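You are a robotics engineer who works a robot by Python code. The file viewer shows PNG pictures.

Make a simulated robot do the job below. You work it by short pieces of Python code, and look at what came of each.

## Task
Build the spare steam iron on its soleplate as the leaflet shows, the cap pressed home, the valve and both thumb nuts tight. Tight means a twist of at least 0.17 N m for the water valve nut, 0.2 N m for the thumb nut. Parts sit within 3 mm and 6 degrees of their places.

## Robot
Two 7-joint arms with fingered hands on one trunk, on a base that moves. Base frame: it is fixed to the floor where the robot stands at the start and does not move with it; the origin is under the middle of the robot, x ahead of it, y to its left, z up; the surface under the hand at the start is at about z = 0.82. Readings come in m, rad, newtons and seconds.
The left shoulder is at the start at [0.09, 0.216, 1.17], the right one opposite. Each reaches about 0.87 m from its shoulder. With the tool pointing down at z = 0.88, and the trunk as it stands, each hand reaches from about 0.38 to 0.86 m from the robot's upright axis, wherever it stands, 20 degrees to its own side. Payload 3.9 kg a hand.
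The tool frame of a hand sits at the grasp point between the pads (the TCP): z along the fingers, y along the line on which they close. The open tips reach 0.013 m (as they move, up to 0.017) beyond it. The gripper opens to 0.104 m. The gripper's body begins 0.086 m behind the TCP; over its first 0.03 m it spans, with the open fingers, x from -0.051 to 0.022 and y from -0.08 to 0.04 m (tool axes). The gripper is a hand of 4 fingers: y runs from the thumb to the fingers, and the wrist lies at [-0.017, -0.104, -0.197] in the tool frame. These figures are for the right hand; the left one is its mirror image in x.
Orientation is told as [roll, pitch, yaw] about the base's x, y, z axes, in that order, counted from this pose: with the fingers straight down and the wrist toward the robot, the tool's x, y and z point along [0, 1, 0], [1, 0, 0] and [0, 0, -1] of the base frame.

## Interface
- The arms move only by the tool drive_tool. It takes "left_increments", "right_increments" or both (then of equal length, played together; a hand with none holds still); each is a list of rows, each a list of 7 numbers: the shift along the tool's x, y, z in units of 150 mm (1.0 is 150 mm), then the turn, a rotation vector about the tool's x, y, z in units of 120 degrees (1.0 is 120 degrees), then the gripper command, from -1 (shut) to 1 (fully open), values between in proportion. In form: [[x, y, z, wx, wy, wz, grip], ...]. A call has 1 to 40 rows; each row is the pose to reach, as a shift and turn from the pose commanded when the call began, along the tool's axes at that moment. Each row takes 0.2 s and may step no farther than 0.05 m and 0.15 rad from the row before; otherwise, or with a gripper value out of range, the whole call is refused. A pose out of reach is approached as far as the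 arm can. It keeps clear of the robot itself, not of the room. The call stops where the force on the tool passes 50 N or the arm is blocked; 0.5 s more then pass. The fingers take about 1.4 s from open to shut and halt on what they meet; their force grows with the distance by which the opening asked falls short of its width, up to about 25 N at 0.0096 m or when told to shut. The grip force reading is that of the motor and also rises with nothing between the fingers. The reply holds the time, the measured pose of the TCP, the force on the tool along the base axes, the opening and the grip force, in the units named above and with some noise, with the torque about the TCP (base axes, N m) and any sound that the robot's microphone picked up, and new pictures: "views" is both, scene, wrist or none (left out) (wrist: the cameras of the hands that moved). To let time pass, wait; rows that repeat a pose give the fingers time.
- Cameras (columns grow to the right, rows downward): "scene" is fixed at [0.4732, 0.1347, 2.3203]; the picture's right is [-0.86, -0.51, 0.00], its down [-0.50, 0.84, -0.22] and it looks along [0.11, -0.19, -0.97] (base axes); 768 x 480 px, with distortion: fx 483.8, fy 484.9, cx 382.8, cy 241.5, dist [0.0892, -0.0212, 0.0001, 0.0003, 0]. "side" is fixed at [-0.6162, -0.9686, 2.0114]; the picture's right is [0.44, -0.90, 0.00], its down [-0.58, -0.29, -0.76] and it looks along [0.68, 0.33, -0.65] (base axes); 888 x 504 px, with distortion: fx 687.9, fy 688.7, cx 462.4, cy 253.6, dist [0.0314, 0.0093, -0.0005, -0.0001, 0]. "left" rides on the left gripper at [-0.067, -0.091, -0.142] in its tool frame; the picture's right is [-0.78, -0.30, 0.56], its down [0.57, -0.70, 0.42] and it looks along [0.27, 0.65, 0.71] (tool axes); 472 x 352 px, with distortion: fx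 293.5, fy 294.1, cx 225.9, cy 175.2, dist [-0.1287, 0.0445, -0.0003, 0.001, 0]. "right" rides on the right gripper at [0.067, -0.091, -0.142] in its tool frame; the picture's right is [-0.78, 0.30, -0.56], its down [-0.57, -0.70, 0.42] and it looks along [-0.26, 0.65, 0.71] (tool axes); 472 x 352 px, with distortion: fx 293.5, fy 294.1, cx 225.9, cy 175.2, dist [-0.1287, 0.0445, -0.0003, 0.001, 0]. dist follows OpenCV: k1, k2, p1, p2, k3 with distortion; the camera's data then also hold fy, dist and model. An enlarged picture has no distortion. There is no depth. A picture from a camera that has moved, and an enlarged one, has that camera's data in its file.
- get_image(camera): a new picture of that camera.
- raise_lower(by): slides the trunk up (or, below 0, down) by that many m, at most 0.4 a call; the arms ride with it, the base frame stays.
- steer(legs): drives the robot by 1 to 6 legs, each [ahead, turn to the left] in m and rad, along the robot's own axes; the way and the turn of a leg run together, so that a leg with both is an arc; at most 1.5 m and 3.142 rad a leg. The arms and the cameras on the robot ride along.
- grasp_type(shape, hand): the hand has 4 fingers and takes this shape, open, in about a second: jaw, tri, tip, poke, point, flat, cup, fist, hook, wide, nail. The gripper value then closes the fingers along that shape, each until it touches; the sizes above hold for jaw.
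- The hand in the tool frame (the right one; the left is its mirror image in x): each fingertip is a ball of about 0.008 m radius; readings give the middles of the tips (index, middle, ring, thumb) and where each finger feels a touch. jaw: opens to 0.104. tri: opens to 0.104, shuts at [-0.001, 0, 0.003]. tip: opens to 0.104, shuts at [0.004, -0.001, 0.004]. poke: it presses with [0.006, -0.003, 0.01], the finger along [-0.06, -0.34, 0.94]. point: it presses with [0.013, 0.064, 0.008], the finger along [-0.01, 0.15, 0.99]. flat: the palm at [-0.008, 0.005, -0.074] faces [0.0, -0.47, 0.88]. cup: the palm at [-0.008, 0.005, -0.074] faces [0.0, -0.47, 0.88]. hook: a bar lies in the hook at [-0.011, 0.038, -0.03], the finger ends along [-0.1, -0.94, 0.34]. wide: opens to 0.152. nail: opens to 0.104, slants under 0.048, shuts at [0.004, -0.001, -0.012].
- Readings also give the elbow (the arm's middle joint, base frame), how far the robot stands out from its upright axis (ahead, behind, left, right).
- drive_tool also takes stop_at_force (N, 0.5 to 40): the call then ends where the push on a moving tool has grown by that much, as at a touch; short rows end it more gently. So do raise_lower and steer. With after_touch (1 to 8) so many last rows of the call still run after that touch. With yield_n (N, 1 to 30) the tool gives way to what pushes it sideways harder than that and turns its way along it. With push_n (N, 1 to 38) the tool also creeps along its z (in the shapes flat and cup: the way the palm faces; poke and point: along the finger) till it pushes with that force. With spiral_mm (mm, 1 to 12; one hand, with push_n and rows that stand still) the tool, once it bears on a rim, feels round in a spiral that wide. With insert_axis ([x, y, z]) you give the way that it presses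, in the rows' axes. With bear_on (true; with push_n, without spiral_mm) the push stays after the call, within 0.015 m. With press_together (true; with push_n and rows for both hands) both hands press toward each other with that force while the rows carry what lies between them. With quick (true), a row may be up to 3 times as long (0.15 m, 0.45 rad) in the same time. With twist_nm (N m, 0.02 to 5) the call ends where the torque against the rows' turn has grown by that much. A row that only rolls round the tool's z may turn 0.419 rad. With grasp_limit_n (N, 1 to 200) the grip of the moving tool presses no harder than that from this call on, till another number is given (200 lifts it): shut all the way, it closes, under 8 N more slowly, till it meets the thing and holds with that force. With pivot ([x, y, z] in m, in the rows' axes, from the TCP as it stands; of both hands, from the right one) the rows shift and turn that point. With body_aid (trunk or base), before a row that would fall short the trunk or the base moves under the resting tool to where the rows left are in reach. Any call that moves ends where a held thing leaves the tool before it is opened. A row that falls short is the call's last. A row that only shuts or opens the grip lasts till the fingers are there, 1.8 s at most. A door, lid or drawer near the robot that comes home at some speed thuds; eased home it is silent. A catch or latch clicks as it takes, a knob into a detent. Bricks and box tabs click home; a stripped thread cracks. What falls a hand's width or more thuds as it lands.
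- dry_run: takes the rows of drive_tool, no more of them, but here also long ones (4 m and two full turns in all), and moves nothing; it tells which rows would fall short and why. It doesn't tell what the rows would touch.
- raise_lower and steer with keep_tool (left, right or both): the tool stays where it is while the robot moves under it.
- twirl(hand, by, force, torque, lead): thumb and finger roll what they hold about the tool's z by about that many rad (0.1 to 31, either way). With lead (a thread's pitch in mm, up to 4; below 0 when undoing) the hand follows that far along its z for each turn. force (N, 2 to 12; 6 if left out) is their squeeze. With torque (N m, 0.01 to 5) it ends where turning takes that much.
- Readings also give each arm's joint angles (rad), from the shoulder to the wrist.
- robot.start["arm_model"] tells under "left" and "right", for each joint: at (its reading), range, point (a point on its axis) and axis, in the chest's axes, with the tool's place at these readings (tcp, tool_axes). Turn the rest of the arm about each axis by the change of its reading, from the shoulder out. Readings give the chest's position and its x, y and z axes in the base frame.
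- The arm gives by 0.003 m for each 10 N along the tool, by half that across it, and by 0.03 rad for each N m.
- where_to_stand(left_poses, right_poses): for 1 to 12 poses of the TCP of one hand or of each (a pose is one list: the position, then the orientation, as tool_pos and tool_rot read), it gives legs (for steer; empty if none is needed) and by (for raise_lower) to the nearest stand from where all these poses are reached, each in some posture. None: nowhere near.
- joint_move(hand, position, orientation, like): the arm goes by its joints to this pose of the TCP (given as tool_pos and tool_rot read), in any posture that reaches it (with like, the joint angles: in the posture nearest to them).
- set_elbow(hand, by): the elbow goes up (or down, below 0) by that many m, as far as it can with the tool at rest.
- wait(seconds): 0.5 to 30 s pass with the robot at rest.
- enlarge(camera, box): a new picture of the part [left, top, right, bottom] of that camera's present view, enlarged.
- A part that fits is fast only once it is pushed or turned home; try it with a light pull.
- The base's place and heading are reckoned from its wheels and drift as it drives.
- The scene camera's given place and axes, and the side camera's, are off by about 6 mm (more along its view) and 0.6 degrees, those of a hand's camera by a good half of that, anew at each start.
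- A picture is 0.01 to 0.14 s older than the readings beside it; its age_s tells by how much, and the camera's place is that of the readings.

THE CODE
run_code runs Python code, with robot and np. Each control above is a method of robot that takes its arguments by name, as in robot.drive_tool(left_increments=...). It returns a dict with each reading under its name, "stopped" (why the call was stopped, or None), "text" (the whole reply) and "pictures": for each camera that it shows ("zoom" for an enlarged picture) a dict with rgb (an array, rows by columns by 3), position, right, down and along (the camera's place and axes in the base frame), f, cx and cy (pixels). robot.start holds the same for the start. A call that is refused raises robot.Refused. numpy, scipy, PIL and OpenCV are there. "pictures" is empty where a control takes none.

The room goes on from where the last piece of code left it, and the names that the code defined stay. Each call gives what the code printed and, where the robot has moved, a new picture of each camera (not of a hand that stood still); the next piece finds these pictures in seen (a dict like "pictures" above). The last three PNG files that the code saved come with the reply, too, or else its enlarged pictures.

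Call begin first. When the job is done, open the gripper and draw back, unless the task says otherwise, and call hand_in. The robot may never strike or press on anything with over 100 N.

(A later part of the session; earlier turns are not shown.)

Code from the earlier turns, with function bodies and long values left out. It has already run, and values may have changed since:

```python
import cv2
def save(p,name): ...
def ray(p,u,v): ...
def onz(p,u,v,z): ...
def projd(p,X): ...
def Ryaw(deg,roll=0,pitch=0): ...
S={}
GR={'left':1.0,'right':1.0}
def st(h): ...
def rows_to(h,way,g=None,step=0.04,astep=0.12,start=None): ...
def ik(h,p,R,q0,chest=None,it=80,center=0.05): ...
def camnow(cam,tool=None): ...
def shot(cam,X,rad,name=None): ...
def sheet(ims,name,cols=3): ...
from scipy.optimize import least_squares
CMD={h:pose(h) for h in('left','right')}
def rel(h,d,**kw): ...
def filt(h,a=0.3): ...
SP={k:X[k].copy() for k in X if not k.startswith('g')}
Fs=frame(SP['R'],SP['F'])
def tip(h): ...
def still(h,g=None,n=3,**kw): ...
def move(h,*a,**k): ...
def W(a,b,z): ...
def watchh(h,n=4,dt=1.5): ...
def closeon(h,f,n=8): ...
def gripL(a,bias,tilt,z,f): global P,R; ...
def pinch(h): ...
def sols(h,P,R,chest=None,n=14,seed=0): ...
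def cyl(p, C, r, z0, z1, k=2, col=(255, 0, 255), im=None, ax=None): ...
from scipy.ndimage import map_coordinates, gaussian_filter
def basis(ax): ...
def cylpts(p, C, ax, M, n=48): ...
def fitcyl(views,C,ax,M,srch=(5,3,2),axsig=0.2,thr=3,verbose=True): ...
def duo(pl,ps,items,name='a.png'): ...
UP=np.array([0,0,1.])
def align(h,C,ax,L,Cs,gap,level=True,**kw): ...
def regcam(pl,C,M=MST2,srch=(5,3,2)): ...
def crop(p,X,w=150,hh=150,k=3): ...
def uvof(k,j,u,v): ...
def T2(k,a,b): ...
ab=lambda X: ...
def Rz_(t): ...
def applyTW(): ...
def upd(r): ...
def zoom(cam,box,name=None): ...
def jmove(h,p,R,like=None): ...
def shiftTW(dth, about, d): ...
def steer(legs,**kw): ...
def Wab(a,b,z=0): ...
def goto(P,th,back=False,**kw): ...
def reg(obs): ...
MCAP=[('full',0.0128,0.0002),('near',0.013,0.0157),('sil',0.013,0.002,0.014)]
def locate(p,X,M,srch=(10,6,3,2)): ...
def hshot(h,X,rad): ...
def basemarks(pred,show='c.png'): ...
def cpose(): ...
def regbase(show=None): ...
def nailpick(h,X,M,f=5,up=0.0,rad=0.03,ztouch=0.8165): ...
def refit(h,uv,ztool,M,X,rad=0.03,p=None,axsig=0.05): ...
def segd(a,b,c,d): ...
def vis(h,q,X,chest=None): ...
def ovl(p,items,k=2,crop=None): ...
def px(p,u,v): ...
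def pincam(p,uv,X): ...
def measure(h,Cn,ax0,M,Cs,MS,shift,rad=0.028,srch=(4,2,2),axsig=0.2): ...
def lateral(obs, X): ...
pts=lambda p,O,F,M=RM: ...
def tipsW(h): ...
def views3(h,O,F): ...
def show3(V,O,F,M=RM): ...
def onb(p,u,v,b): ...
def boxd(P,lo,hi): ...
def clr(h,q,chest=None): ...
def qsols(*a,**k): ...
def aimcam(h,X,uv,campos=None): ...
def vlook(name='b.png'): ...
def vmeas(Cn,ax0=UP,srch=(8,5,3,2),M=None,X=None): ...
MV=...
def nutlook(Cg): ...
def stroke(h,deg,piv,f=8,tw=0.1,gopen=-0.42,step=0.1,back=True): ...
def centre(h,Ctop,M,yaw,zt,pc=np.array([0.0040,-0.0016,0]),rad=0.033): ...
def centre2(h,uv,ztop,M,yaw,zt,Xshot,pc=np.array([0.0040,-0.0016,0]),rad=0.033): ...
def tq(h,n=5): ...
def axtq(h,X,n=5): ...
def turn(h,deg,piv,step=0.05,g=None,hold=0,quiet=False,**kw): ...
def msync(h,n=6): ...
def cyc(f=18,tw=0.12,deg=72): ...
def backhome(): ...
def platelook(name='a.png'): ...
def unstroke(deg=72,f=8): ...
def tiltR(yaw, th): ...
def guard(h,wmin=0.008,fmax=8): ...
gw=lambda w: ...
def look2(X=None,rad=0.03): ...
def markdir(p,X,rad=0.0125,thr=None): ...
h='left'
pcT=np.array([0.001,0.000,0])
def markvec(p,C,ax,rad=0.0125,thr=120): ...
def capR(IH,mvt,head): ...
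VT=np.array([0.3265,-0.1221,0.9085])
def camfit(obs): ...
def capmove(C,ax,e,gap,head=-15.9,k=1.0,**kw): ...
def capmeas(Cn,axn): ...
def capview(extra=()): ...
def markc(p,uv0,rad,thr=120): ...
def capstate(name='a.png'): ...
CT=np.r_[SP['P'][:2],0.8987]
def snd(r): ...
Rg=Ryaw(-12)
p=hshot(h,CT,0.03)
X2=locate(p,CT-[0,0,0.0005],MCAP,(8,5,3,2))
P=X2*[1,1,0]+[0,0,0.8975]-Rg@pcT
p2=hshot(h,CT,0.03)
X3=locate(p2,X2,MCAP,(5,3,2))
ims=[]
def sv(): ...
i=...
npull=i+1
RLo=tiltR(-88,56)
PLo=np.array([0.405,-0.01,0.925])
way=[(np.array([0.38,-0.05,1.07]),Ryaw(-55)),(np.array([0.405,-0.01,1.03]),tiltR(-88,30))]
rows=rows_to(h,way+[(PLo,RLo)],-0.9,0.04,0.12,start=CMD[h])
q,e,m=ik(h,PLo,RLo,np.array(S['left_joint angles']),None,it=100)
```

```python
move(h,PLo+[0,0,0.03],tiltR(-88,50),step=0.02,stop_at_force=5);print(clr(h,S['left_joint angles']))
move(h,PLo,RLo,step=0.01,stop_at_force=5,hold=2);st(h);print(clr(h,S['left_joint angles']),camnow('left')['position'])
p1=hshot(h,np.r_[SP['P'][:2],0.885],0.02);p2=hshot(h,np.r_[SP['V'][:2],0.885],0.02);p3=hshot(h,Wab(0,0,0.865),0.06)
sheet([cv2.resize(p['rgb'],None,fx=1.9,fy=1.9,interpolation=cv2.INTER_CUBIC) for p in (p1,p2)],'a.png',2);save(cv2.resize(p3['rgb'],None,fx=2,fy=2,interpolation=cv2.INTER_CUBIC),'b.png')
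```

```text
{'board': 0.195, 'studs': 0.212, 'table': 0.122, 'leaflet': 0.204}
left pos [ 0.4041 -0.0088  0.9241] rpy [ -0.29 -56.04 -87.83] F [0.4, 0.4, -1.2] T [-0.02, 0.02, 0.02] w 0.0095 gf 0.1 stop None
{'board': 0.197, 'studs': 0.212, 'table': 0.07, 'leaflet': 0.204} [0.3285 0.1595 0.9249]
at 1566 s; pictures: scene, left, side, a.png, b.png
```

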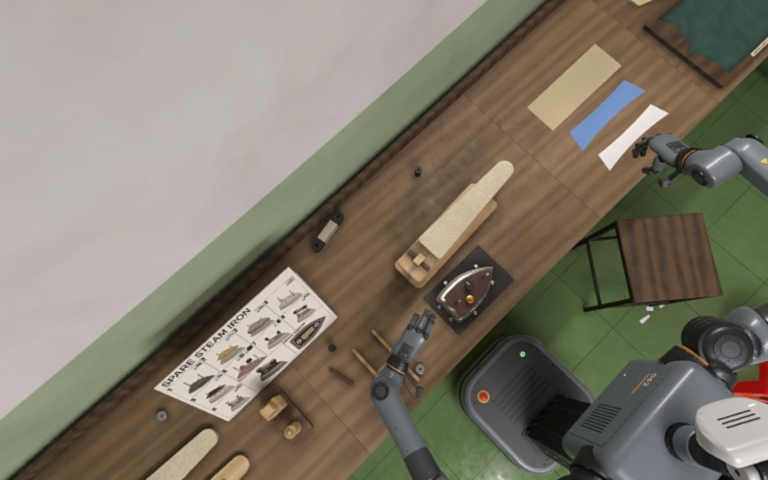

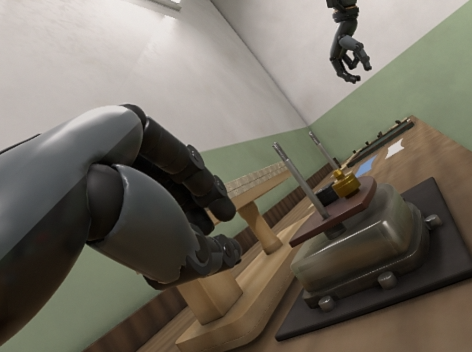

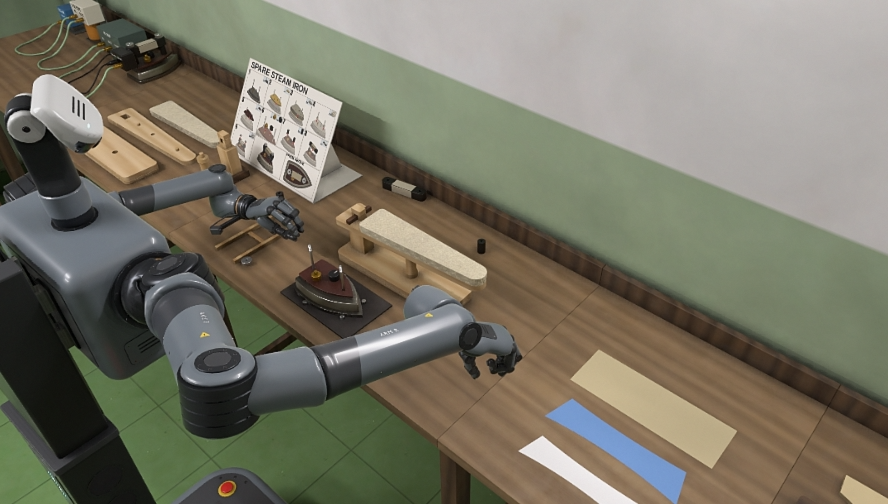

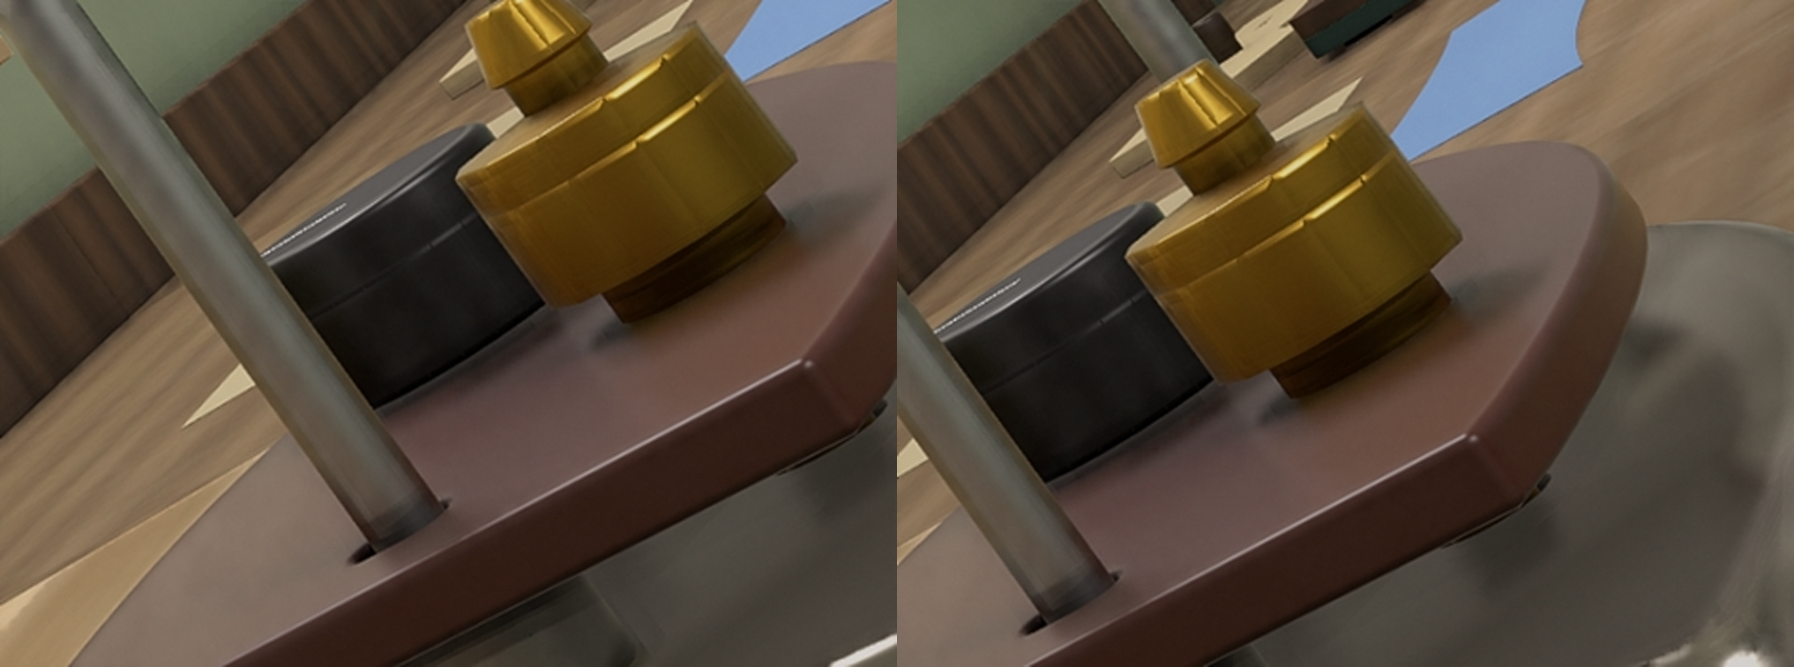

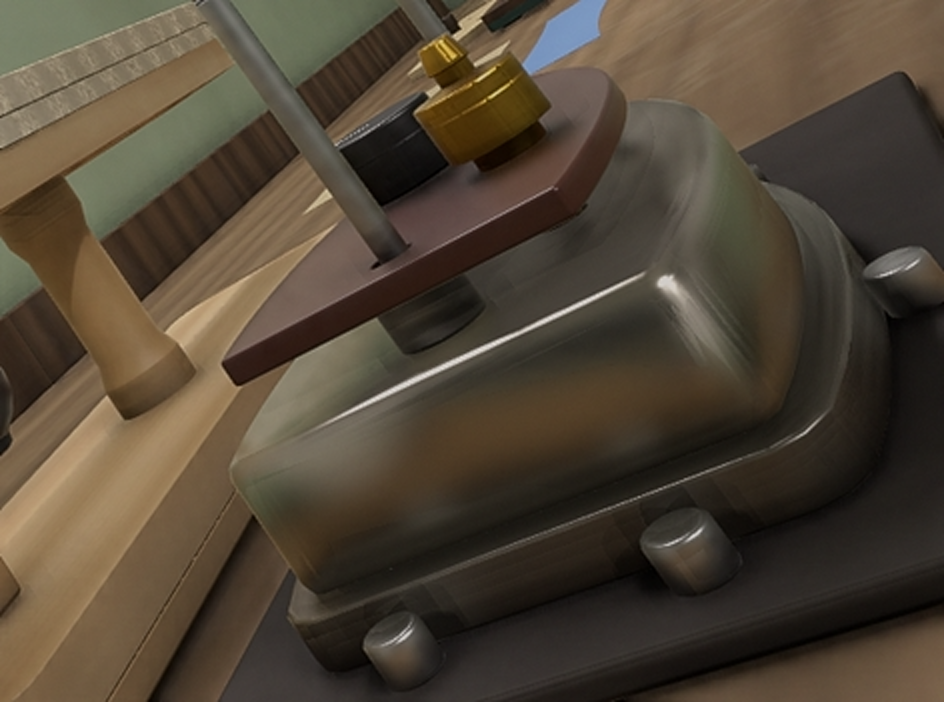

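```python
refL=hshot('left',Wab(0.02,0,0.882),0.045)
h='right';msync(h,2)
r=upd(robot.grasp_type(shape='tip',hand=h));GR[h]=1
pvT=np.array([0.0040,-0.0015,0.003]);R=Ryaw(-8)
P=VT*[1,1,0]-R@(pvT*[1,1,0])
move(h,P+[0,0,1.04],R,g=-0.42,via=[(np.array([0.25,-0.40,1.07]),Ryaw(-25))],check=True);st(h);print(S['right_joint angles'],clr(h,S['right_joint angles']))
filt(h,0.5)
r=move(h,P+[0,0,0.93],R,step=0.015,stop_at_force=3,hold=1);st(h)
pr=hshot(h,VT-[0,0,0.01],0.03);save(ovl(pr,[(VT,UP,MV)]),'a.png');print(vis(h,np.array(S['right_joint angles']),VT))
```

```text
msync [ 0.1219 -0.6626  1.0486] [  0.    -0.06 -44.97]
right pos [ 0.3279 -0.1281  1.0425] rpy [-0.29  0.17 -8.13] F [0.3, -0.7, 0.4] T [-0.01, -0.03, 0.03] w 0.0307 gf 0.1 stop None
[1.787, 0.949, -1.597, 2.011, -1.976, 1.161, -1.674] {'board': 0.251, 'studs': 0.202, 'table': 0.327, 'leaflet': 0.423}
right pos [ 0.3281 -0.1257  0.9295] rpy [ 0.   -0.23 -8.02] F [0.0, -1.0, 0.4] T [0.02, 0.01, -0.01] w 0.0307 gf 0.0 stop None
[np.float64(0.051), np.float64(0.091), np.float64(0.1), np.float64(0.078)]
at 1577 s; pictures: scene, right, side, a.png
```

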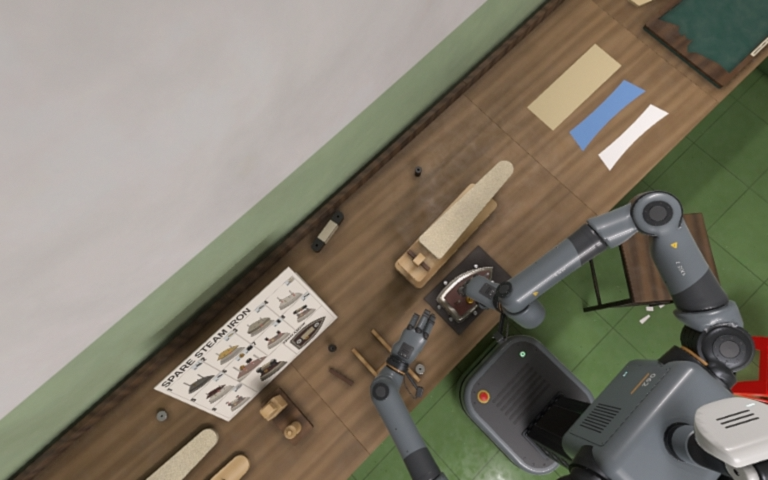

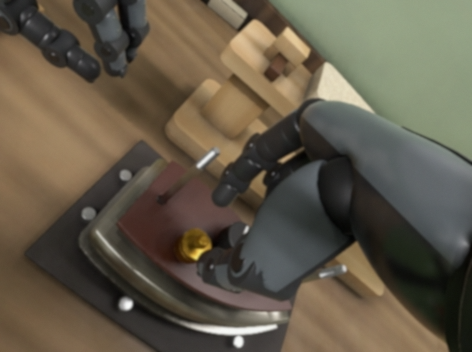

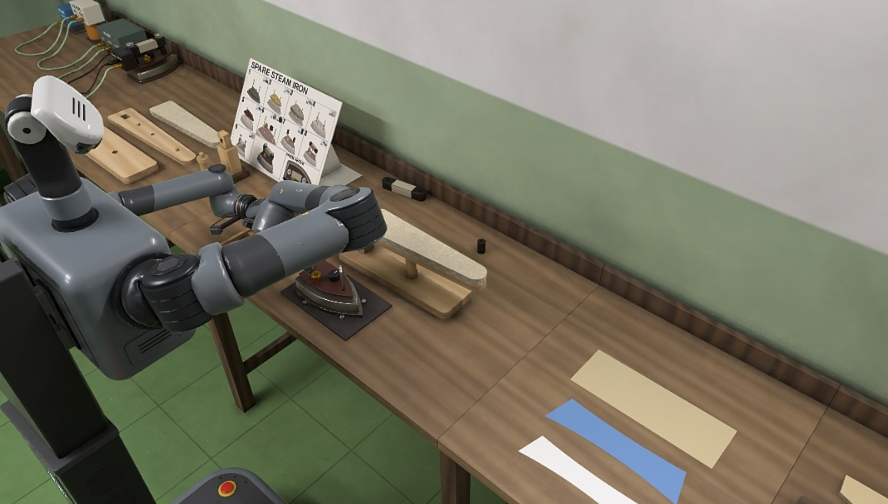

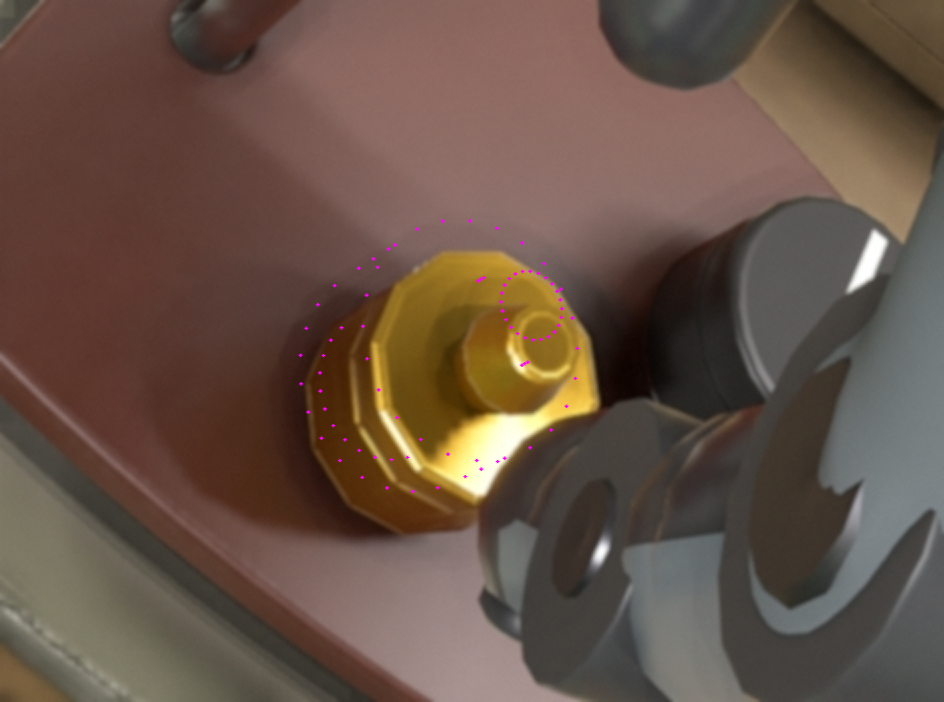

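```python
X=locate(pr,onz(pr,*px(pr,541,343),0.9085),MV,(3,2,2));print(X)
P=X*[1,1,0]-R@(pvT*[1,1,0])
r=move(h,P+[0,0,0.8965],R,step=0.003,via=[(P+[0,0,0.92],R)],stop_at_force=3);st(h);tip(h)
pr=hshot(h,X-[0,0,0.012],0.035);X2=locate(pr,X,MV,(5,3,2));print('in tool',(R.T@(X2-CMD[h][0])*1000).round(1))
def lowview(): return hshot('left',Wab(0.02,0,0.888),0.04)
pl=lowview()
sheet([ovl(pr,[(X2,UP,MV)]),cv2.resize(pl['rgb'],None,fx=2,fy=2,interpolation=cv2.INTER_CUBIC)],'a.png',2)
```

```text
[ 0.3233 -0.1235  0.9085]
right pos [ 0.3246 -0.1257  0.8951] rpy [ 0.   -0.23 -8.02] F [-0.2, 0.0, 0.4] T [-0.02, -0.02, 0.03] w 0.0307 gf 0.0 stop None
 tips [[0.0094, 0.0218, 0.0037], [-0.0111, -0.003, -0.045], [-0.0302, -0.007, -0.0529], [0.0, -0.0236, 0.0029]] touch None
in tool [  2.3  -0.3 -12. ]
at 1580 s; pictures: scene, right, side, a.png
```

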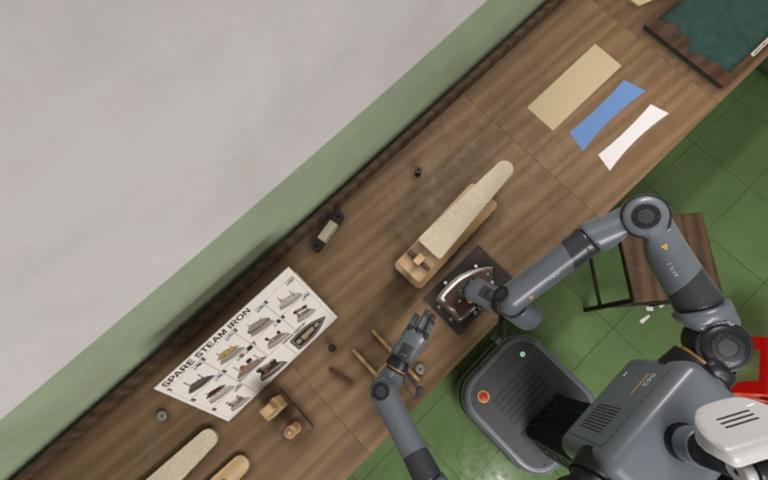

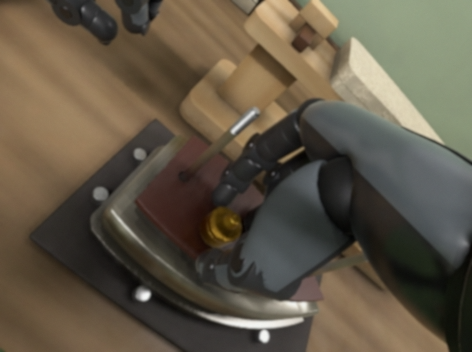

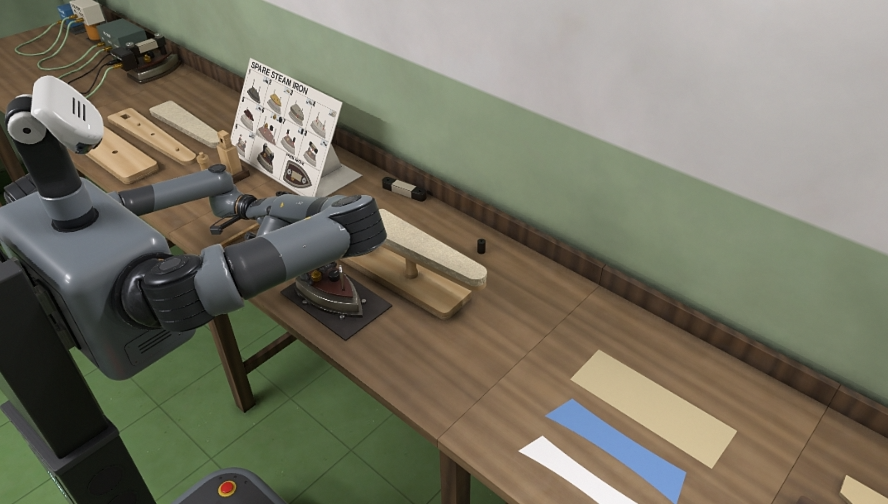

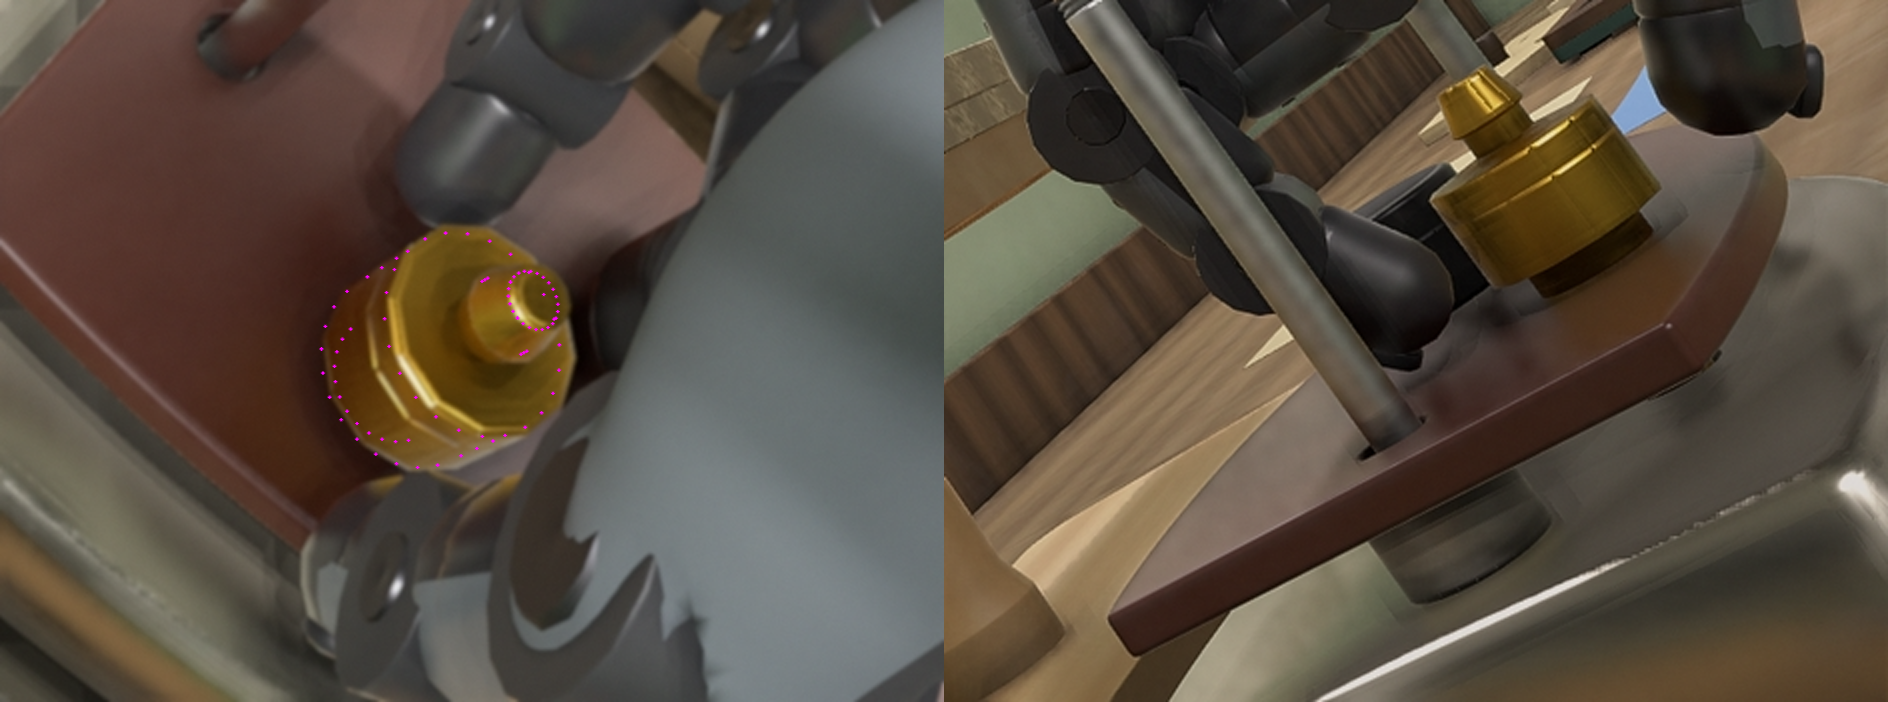

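```python
rel(h,R@np.array([-0.0020,0.0008,0])+[0,0,0.0008],hold=2)
pr=hshot(h,X-[0,0,0.012],0.035);X2=locate(pr,X,MV,(5,3,2));it=R.T@(X2-CMD[h][0]);print('in tool',(it*1000).round(1))
XV=X2*[1,1,0]+[0,0,0.893];homeP,homeR=CMD[h]
t0=axtq(h,XV,4)
def gclose(h,fmin,ws=(0.021,0.017,0.013,0.009,0.005)):
    for w in ws:
        still(h,g=gw(w),n=3,grasp_limit_n=200);t=S.get(h+'_touch');print(' ',w,S[h+'_grip_width'],S[h+'_finger_force'],S[h+'_ft_force'],t)
        if S[h+'_finger_force']>fmin:break
        if w<0.016 and (t is None or t[3] is None):raise Exception('no touch')
gclose(h,12);tip(h)
def stepturn(h,piv,n,deg,X,tmax,tw=0.15):
    for i in range(n):
        r=turn(h,deg,piv,step=0.025,twist_nm=tw,quiet=True)
        t=axtq(h,X,4);guard(h,0.006);s_=snd(r)
        if s_:print(s_)
        if r['stopped'] or t>tmax or S[h+'_finger_force']<6:break
    return t
stepturn(h,pvT,3,7,XV,0.17)
pl=lowview();pr=hshot(h,X-[0,0,0.012],0.035)
sheet([cv2.resize(p['rgb'],None,fx=2,fy=2,interpolation=cv2.INTER_CUBIC) for p in (pr,pl)],'a.png',2)
```

```text
in tool [  6.7  -2.4 -11.2]
  yaw -8.0 T [ 0.018 -0.01   0.022] F [ 0.1 -0.5 -0. ] about axis 0.023 w 0.0307 gf 0.0 touch None
  0.021 0.0239 7.6 [1.7, 0.8, 0.6] [[0.0076, 0.011, 0.0033], None, None, [0.0004, -0.0112, 0.0018]]
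  0.017 0.0191 3.7 [1.8, 0.4, 0.9] [[0.0078, 0.0109, 0.0038], None, None, [0.0008, -0.0105, 0.0018]]
  0.013 0.0196 7.3 [2.6, -0.5, 0.1] [[0.0081, 0.0107, 0.0047], None, None, [0.0021, -0.0111, 0.0004]]
  0.009 0.0188 11.1 [1.2, -0.5, 0.0] [[0.0078, 0.0107, 0.0032], None, None, [0.0017, -0.0106, 0.0008]]
  0.005 0.019 11.9 [1.7, -0.4, -0.5] [[0.0081, 0.0098, 0.0035], None, None, [0.0009, -0.0106, 0.0004]]
 tips [[0.008, 0.0144, 0.0039], [-0.0115, -0.0022, -0.0566], [-0.03, -0.004, -0.0645], [0.0003, -0.0164, 0.002]] touch [[0.0081, 0.0098, 0.0035], None, None, [0.0009, -0.0106, 0.0004]]
  yaw -15.0 T [-0.025 -0.023 -0.002] F [ 1.8  0.1 -0. ] about axis 0.005 w 0.0182 gf 25.0 touch [[0.0084, 0.0107, 0.0033], None, None, [0.0009, -0.0103, 0.001]]
  yaw -21.8 T [-0.04  -0.018 -0.012] F [ 1.2  1.4 -3.1] about axis -0.006 w 0.0168 gf 25.0 touch [[0.0067, 0.0104, 0.0032], None, None, [0.0001, -0.0104, 0.0013]]
  yaw -29.0 T [-0.018 -0.032  0.023] F [ 0.6  1.3 -2.1] about axis 0.026 w 0.0162 gf 24.5 touch [[0.0071, 0.0098, 0.0029], None, None, [0.001, -0.0107, 0.0007]]
at 1596 s; pictures: scene, right, side, a.png
```

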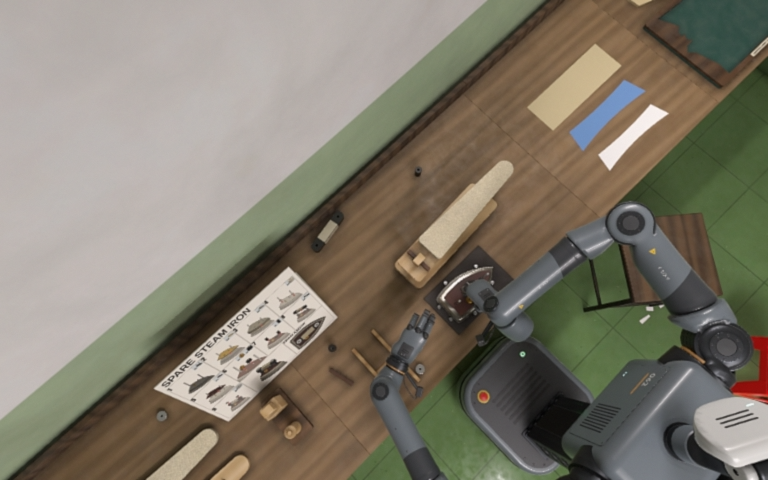

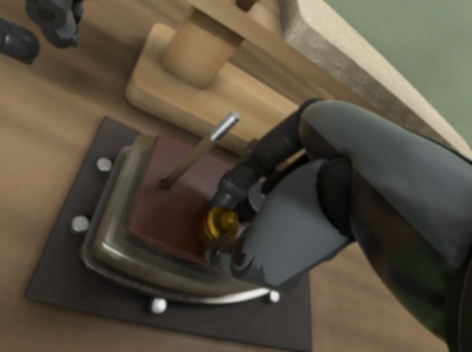

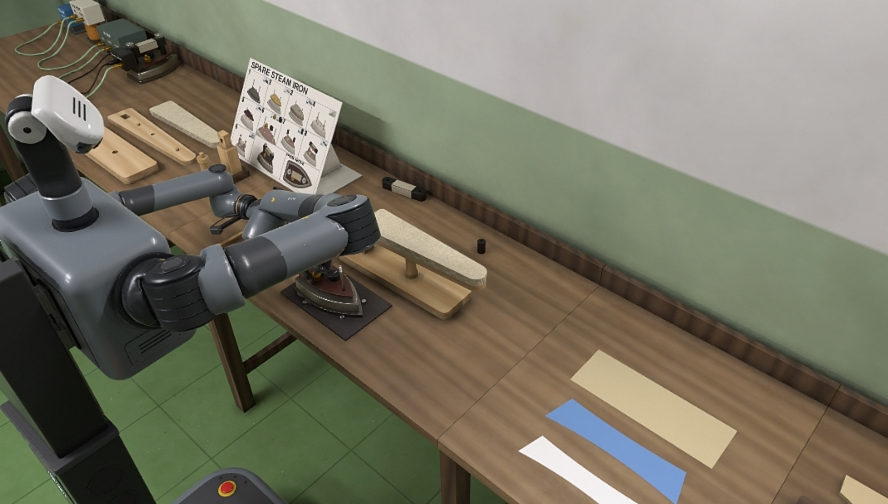

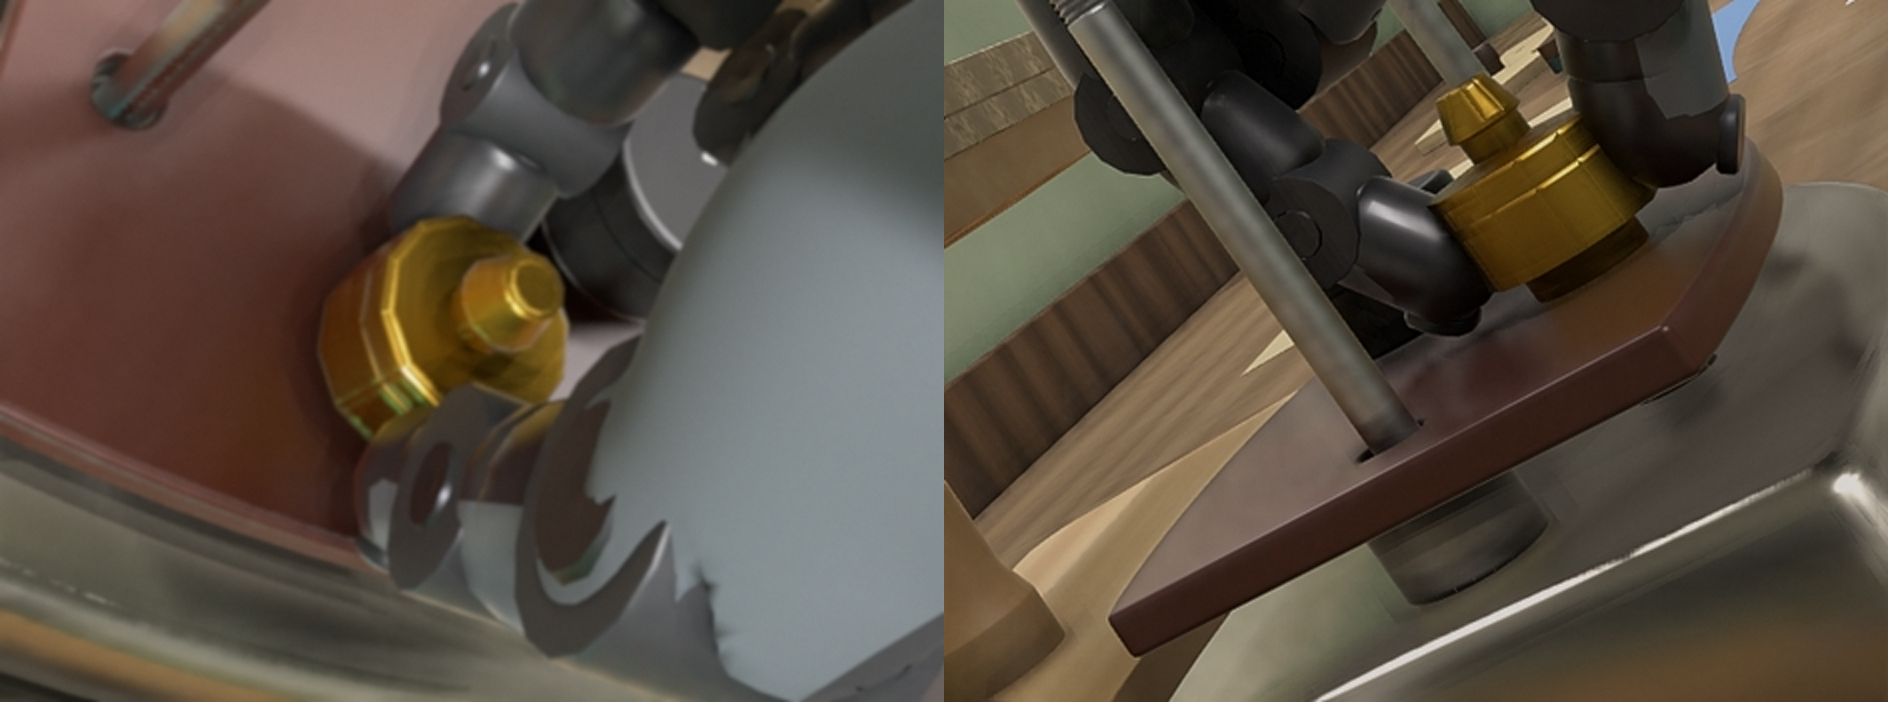

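```python
def reopen():
    y=np.degrees(S[h+'_tool_rot'][2])
    still(h,g=-0.46,n=3);turn(h,y+8,pvT,step=0.1,quiet=True);move(h,homeP,homeR,hold=1)
def vstroke(n=3,deg=7,tmax=0.17,tw=0.15):
    reopen();gclose(h,14,ws=(0.019,0.013,0.007));t=stepturn(h,pvT,n,deg,XV,tmax,tw);return t
ims=[]
for i in range(2):
    t=vstroke();ims.append(cv2.resize(lowview()['rgb'],None,fx=2,fy=2,interpolation=cv2.INTER_CUBIC))
    if t>0.1 or S.get('stopped'):break
sheet(ims,'a.png',2)
```

```text
0.019 0.0222 4.0 [0.4, 0.0, 1.2] [[0.0067, 0.0116, 0.003], None, None, [0.0024, -0.0109, 0.0019]]
  0.013 0.0193 8.7 [0.6, 0.9, 0.8] [[0.005, 0.0111, 0.0031], None, None, [0.001, -0.0105, 0.0023]]
  0.007 0.0192 11.1 [1.2, 1.5, 0.2] [[0.0058, 0.0109, 0.0033], None, None, [0.0009, -0.0119, 0.0025]]
  yaw -15.0 T [-0.012  0.01   0.02 ] F [1.6 0.8 0. ] about axis 0.028 w 0.018 gf 11.1 touch [[0.0061, 0.0111, 0.0026], None, None, [0.0016, -0.0114, 0.0012]]
  yaw -22.1 T [ 0.008 -0.022 -0.035] F [1.9 2.8 0. ] about axis -0.026 w 0.0167 gf 24.8 touch [[0.0061, 0.011, 0.0031], None, None, [-0.0003, -0.011, 0.0018]]
  yaw -28.9 T [-0.008  0.     0.03 ] F [ 1.6  2.8 -0.3] about axis 0.037 w 0.0168 gf 24.5 touch [[0.0072, 0.0118, 0.003], None, None, [0.0016, -0.0109, 0.002]]
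  0.019 0.02 0.0 [0.9, 0.1, -0.4] [[0.0069, 0.0104, 0.0026], None, None, [0.002, -0.0122, 0.0026]]
  0.013 0.0181 13.8 [-2.3, 1.5, -1.8] [[0.0065, 0.0109, 0.0021], None, None, [0.0013, -0.0098, 0.0017]]
  0.007 0.0164 24.2 [-1.3, 3.0, -2.4] [[0.0073, 0.0103, 0.0023], None, None, [0.0, -0.0113, 0.0008]]
  yaw -14.8 T [-0.02  -0.005  0.028] F [-1.3  0.9 -2.1] about axis 0.022 w 0.0156 gf 23.1 touch [[0.0071, 0.011, 0.0018], None, None, [0.0015, -0.01, 0.0015]]
  yaw -21.8 T [-0.017 -0.018  0.032] F [-1.5 -0.9 -4.6] about axis 0.024 w 0.0157 gf 22.9 touch [[0.0065, 0.0109, 0.0018], None, None, [0.0, -0.0099, 0.0007]]
  yaw -28.8 T [-0.038  0.002  0.038] F [-2.7  0.7 -5. ] about axis 0.024 w 0.0156 gf 22.8 touch [[0.0073, 0.0105, 0.0019], None, None, [0.0, -0.0108, 0.0003]]
at 1628 s; pictures: scene, side, a.png
```

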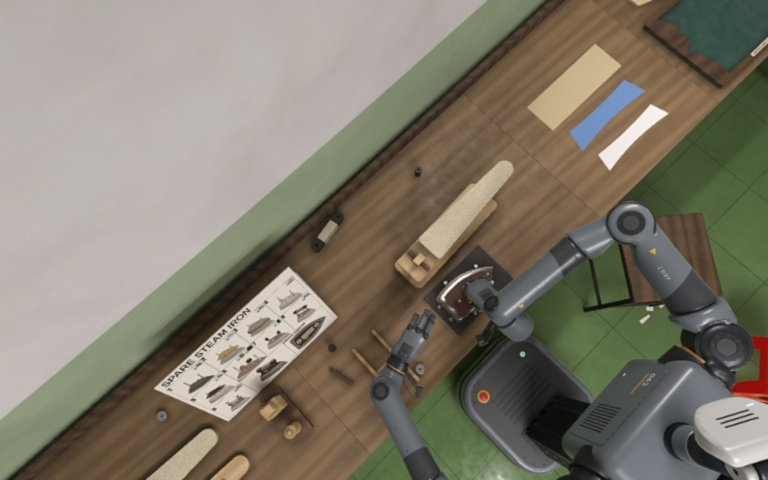

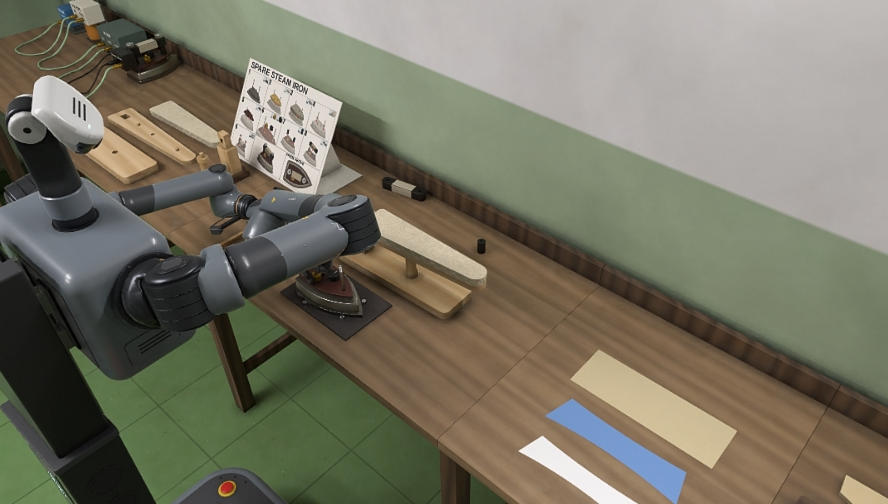

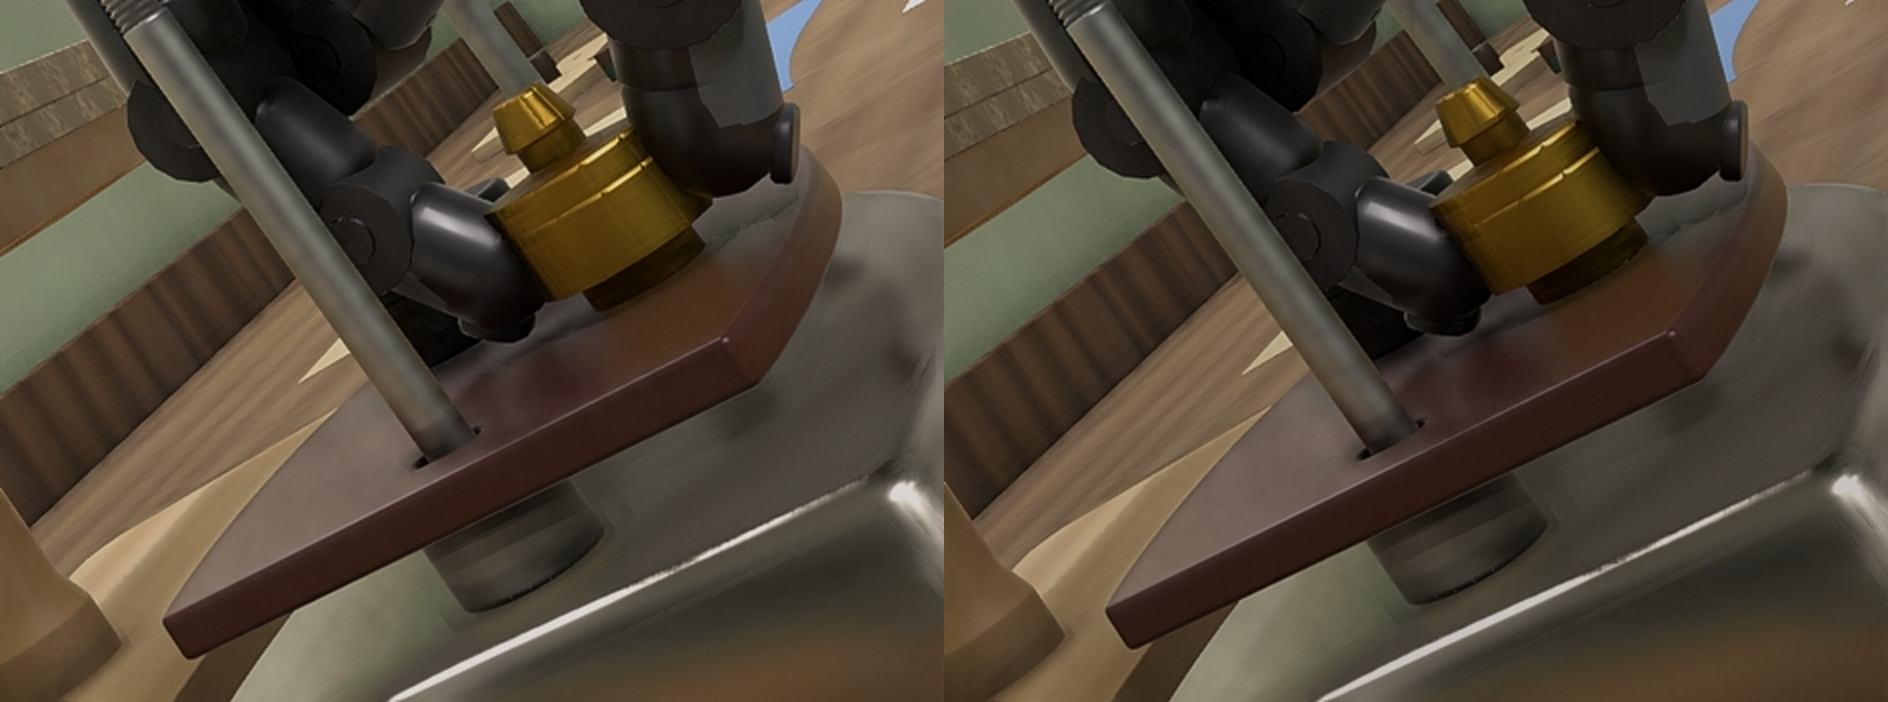

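```python
def tiltmeas(p=None,show=None):
    # angle of the plate's rear lower edge in the low view (against the shell behind it)
    p=lowview() if p is None else p
    g=gaussian_filter(p['rgb'].astype(float),(0.6,0.6,0));red=g[...,0]-g[...,1]
    A=Wab(-0.013,0.028,0.8768);B=Wab(-0.013,-0.028,0.8768);pts=[]
    for t in np.linspace(0,1,40):
        uv=projd(p,A+(B-A)*t);s=np.arange(-14,14,0.25);v=map_coordinates(red,[uv[1]+s,uv[0]+0*s],order=1);lum=map_coordinates(g.sum(2),[uv[1]+s,uv[0]+0*s],order=1)
        k=np.argmax(v[:-8]-v[8:]);pts.append((uv[0],uv[1]+s[k+4]))
    pts=np.array(pts);n=Fs[:,0];X=np.array([p['position']+ray(p,*q)*((A-p['position'])@n)/(ray(p,*q)@n) for q in pts]);b=(X-A)@Fs[:,1]
    s=least_squares(lambda c:c[0]+c[1]*b-X[:,2],[0.877,0],loss='cauchy',f_scale=1e-4)
    print('plate roll deg %.2f'%np.degrees(s.x[1]),'res %.2f'%(np.median(abs(s.fun))*1000));return np.degrees(s.x[1])
tiltmeas(refL);tiltmeas()
ims=[]
for i in range(2):
    t=vstroke();p=lowview();tl=tiltmeas(p);ims.append(cv2.resize(p['rgb'],None,fx=2,fy=2,interpolation=cv2.INTER_CUBIC))
    if t>0.1 or S.get('stopped') or tl>3:break
sheet(ims,'a.png',2)
```

```text
plate roll deg 0.90 res 0.08
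plate roll deg 2.19 res 0.12
  0.019 0.0202 3.8 [0.0, 0.2, -0.1] [[0.0061, 0.0115, 0.004], None, None, [0.0005, -0.0115, 0.003]]
  0.013 0.0182 14.8 [-0.6, 1.8, 0.1] [[0.0058, 0.011, 0.003], None, None, [0.0017, -0.0104, 0.0018]]
  yaw -14.9 T [ 0.003 -0.038  0.028] F [0.4 0.6 0.6] about axis 0.030 w 0.0182 gf 13.5 touch [[0.0057, 0.0117, 0.0046], None, None, [0.0021, -0.0112, 0.0021]]
  yaw -21.8 T [0.005 0.002 0.025] F [ 2.   1.2 -0.7] about axis 0.034 w 0.0185 gf 15.1 touch [[0.0063, 0.0122, 0.003], None, None, [0.0016, -0.0106, 0.0024]]
  yaw -29.0 T [0.008 0.012 0.038] F [ 2.2  1.2 -0.2] about axis 0.047 w 0.0186 gf 14.3 touch [[0.0061, 0.0106, 0.0033], None, None, [0.0016, -0.0114, 0.0031]]
plate roll deg 2.31 res 0.11
  0.019 0.0209 7.1 [-0.9, 1.0, 0.1] [[0.0066, 0.0107, 0.0025], None, None, [0.0002, -0.0118, 0.0025]]
  0.013 0.0177 13.9 [0.2, 1.5, -0.1] [[0.0064, 0.0103, 0.0021], None, None, [-0.0005, -0.0113, 0.0018]]
  0.007 0.0167 25.4 [0.6, 2.8, 0.0] [[0.0069, 0.0106, 0.0019], None, None, [-0.0016, -0.0115, 0.0007]]
  yaw -14.7 T [-0.02   0.012  0.045] F [ 1.4  3.5 -0.4] about axis 0.056 w 0.0151 gf 22.1 touch [[0.0077, 0.0112, 0.0031], None, None, [0.0004, -0.0098, 0.0007]]
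  yaw -21.9 T [ 0.002 -0.02   0.048] F [0.1 2.7 0.2] about axis 0.053 w 0.015 gf 20.3 touch [[0.0069, 0.0109, 0.0028], None, None, [0.0009, -0.0108, 0.0003]]
  yaw -28.9 T [-0.015  0.018  0.048] F [1.2 3.7 0.3] about axis 0.057 w 0.015 gf 21.0 touch [[0.0061, 0.0108, 0.0031], None, None, [0.0012, -0.0108, 0.0015]]
plate roll deg 2.53 res 0.09
at 1657 s; pictures: scene, side, a.png
```

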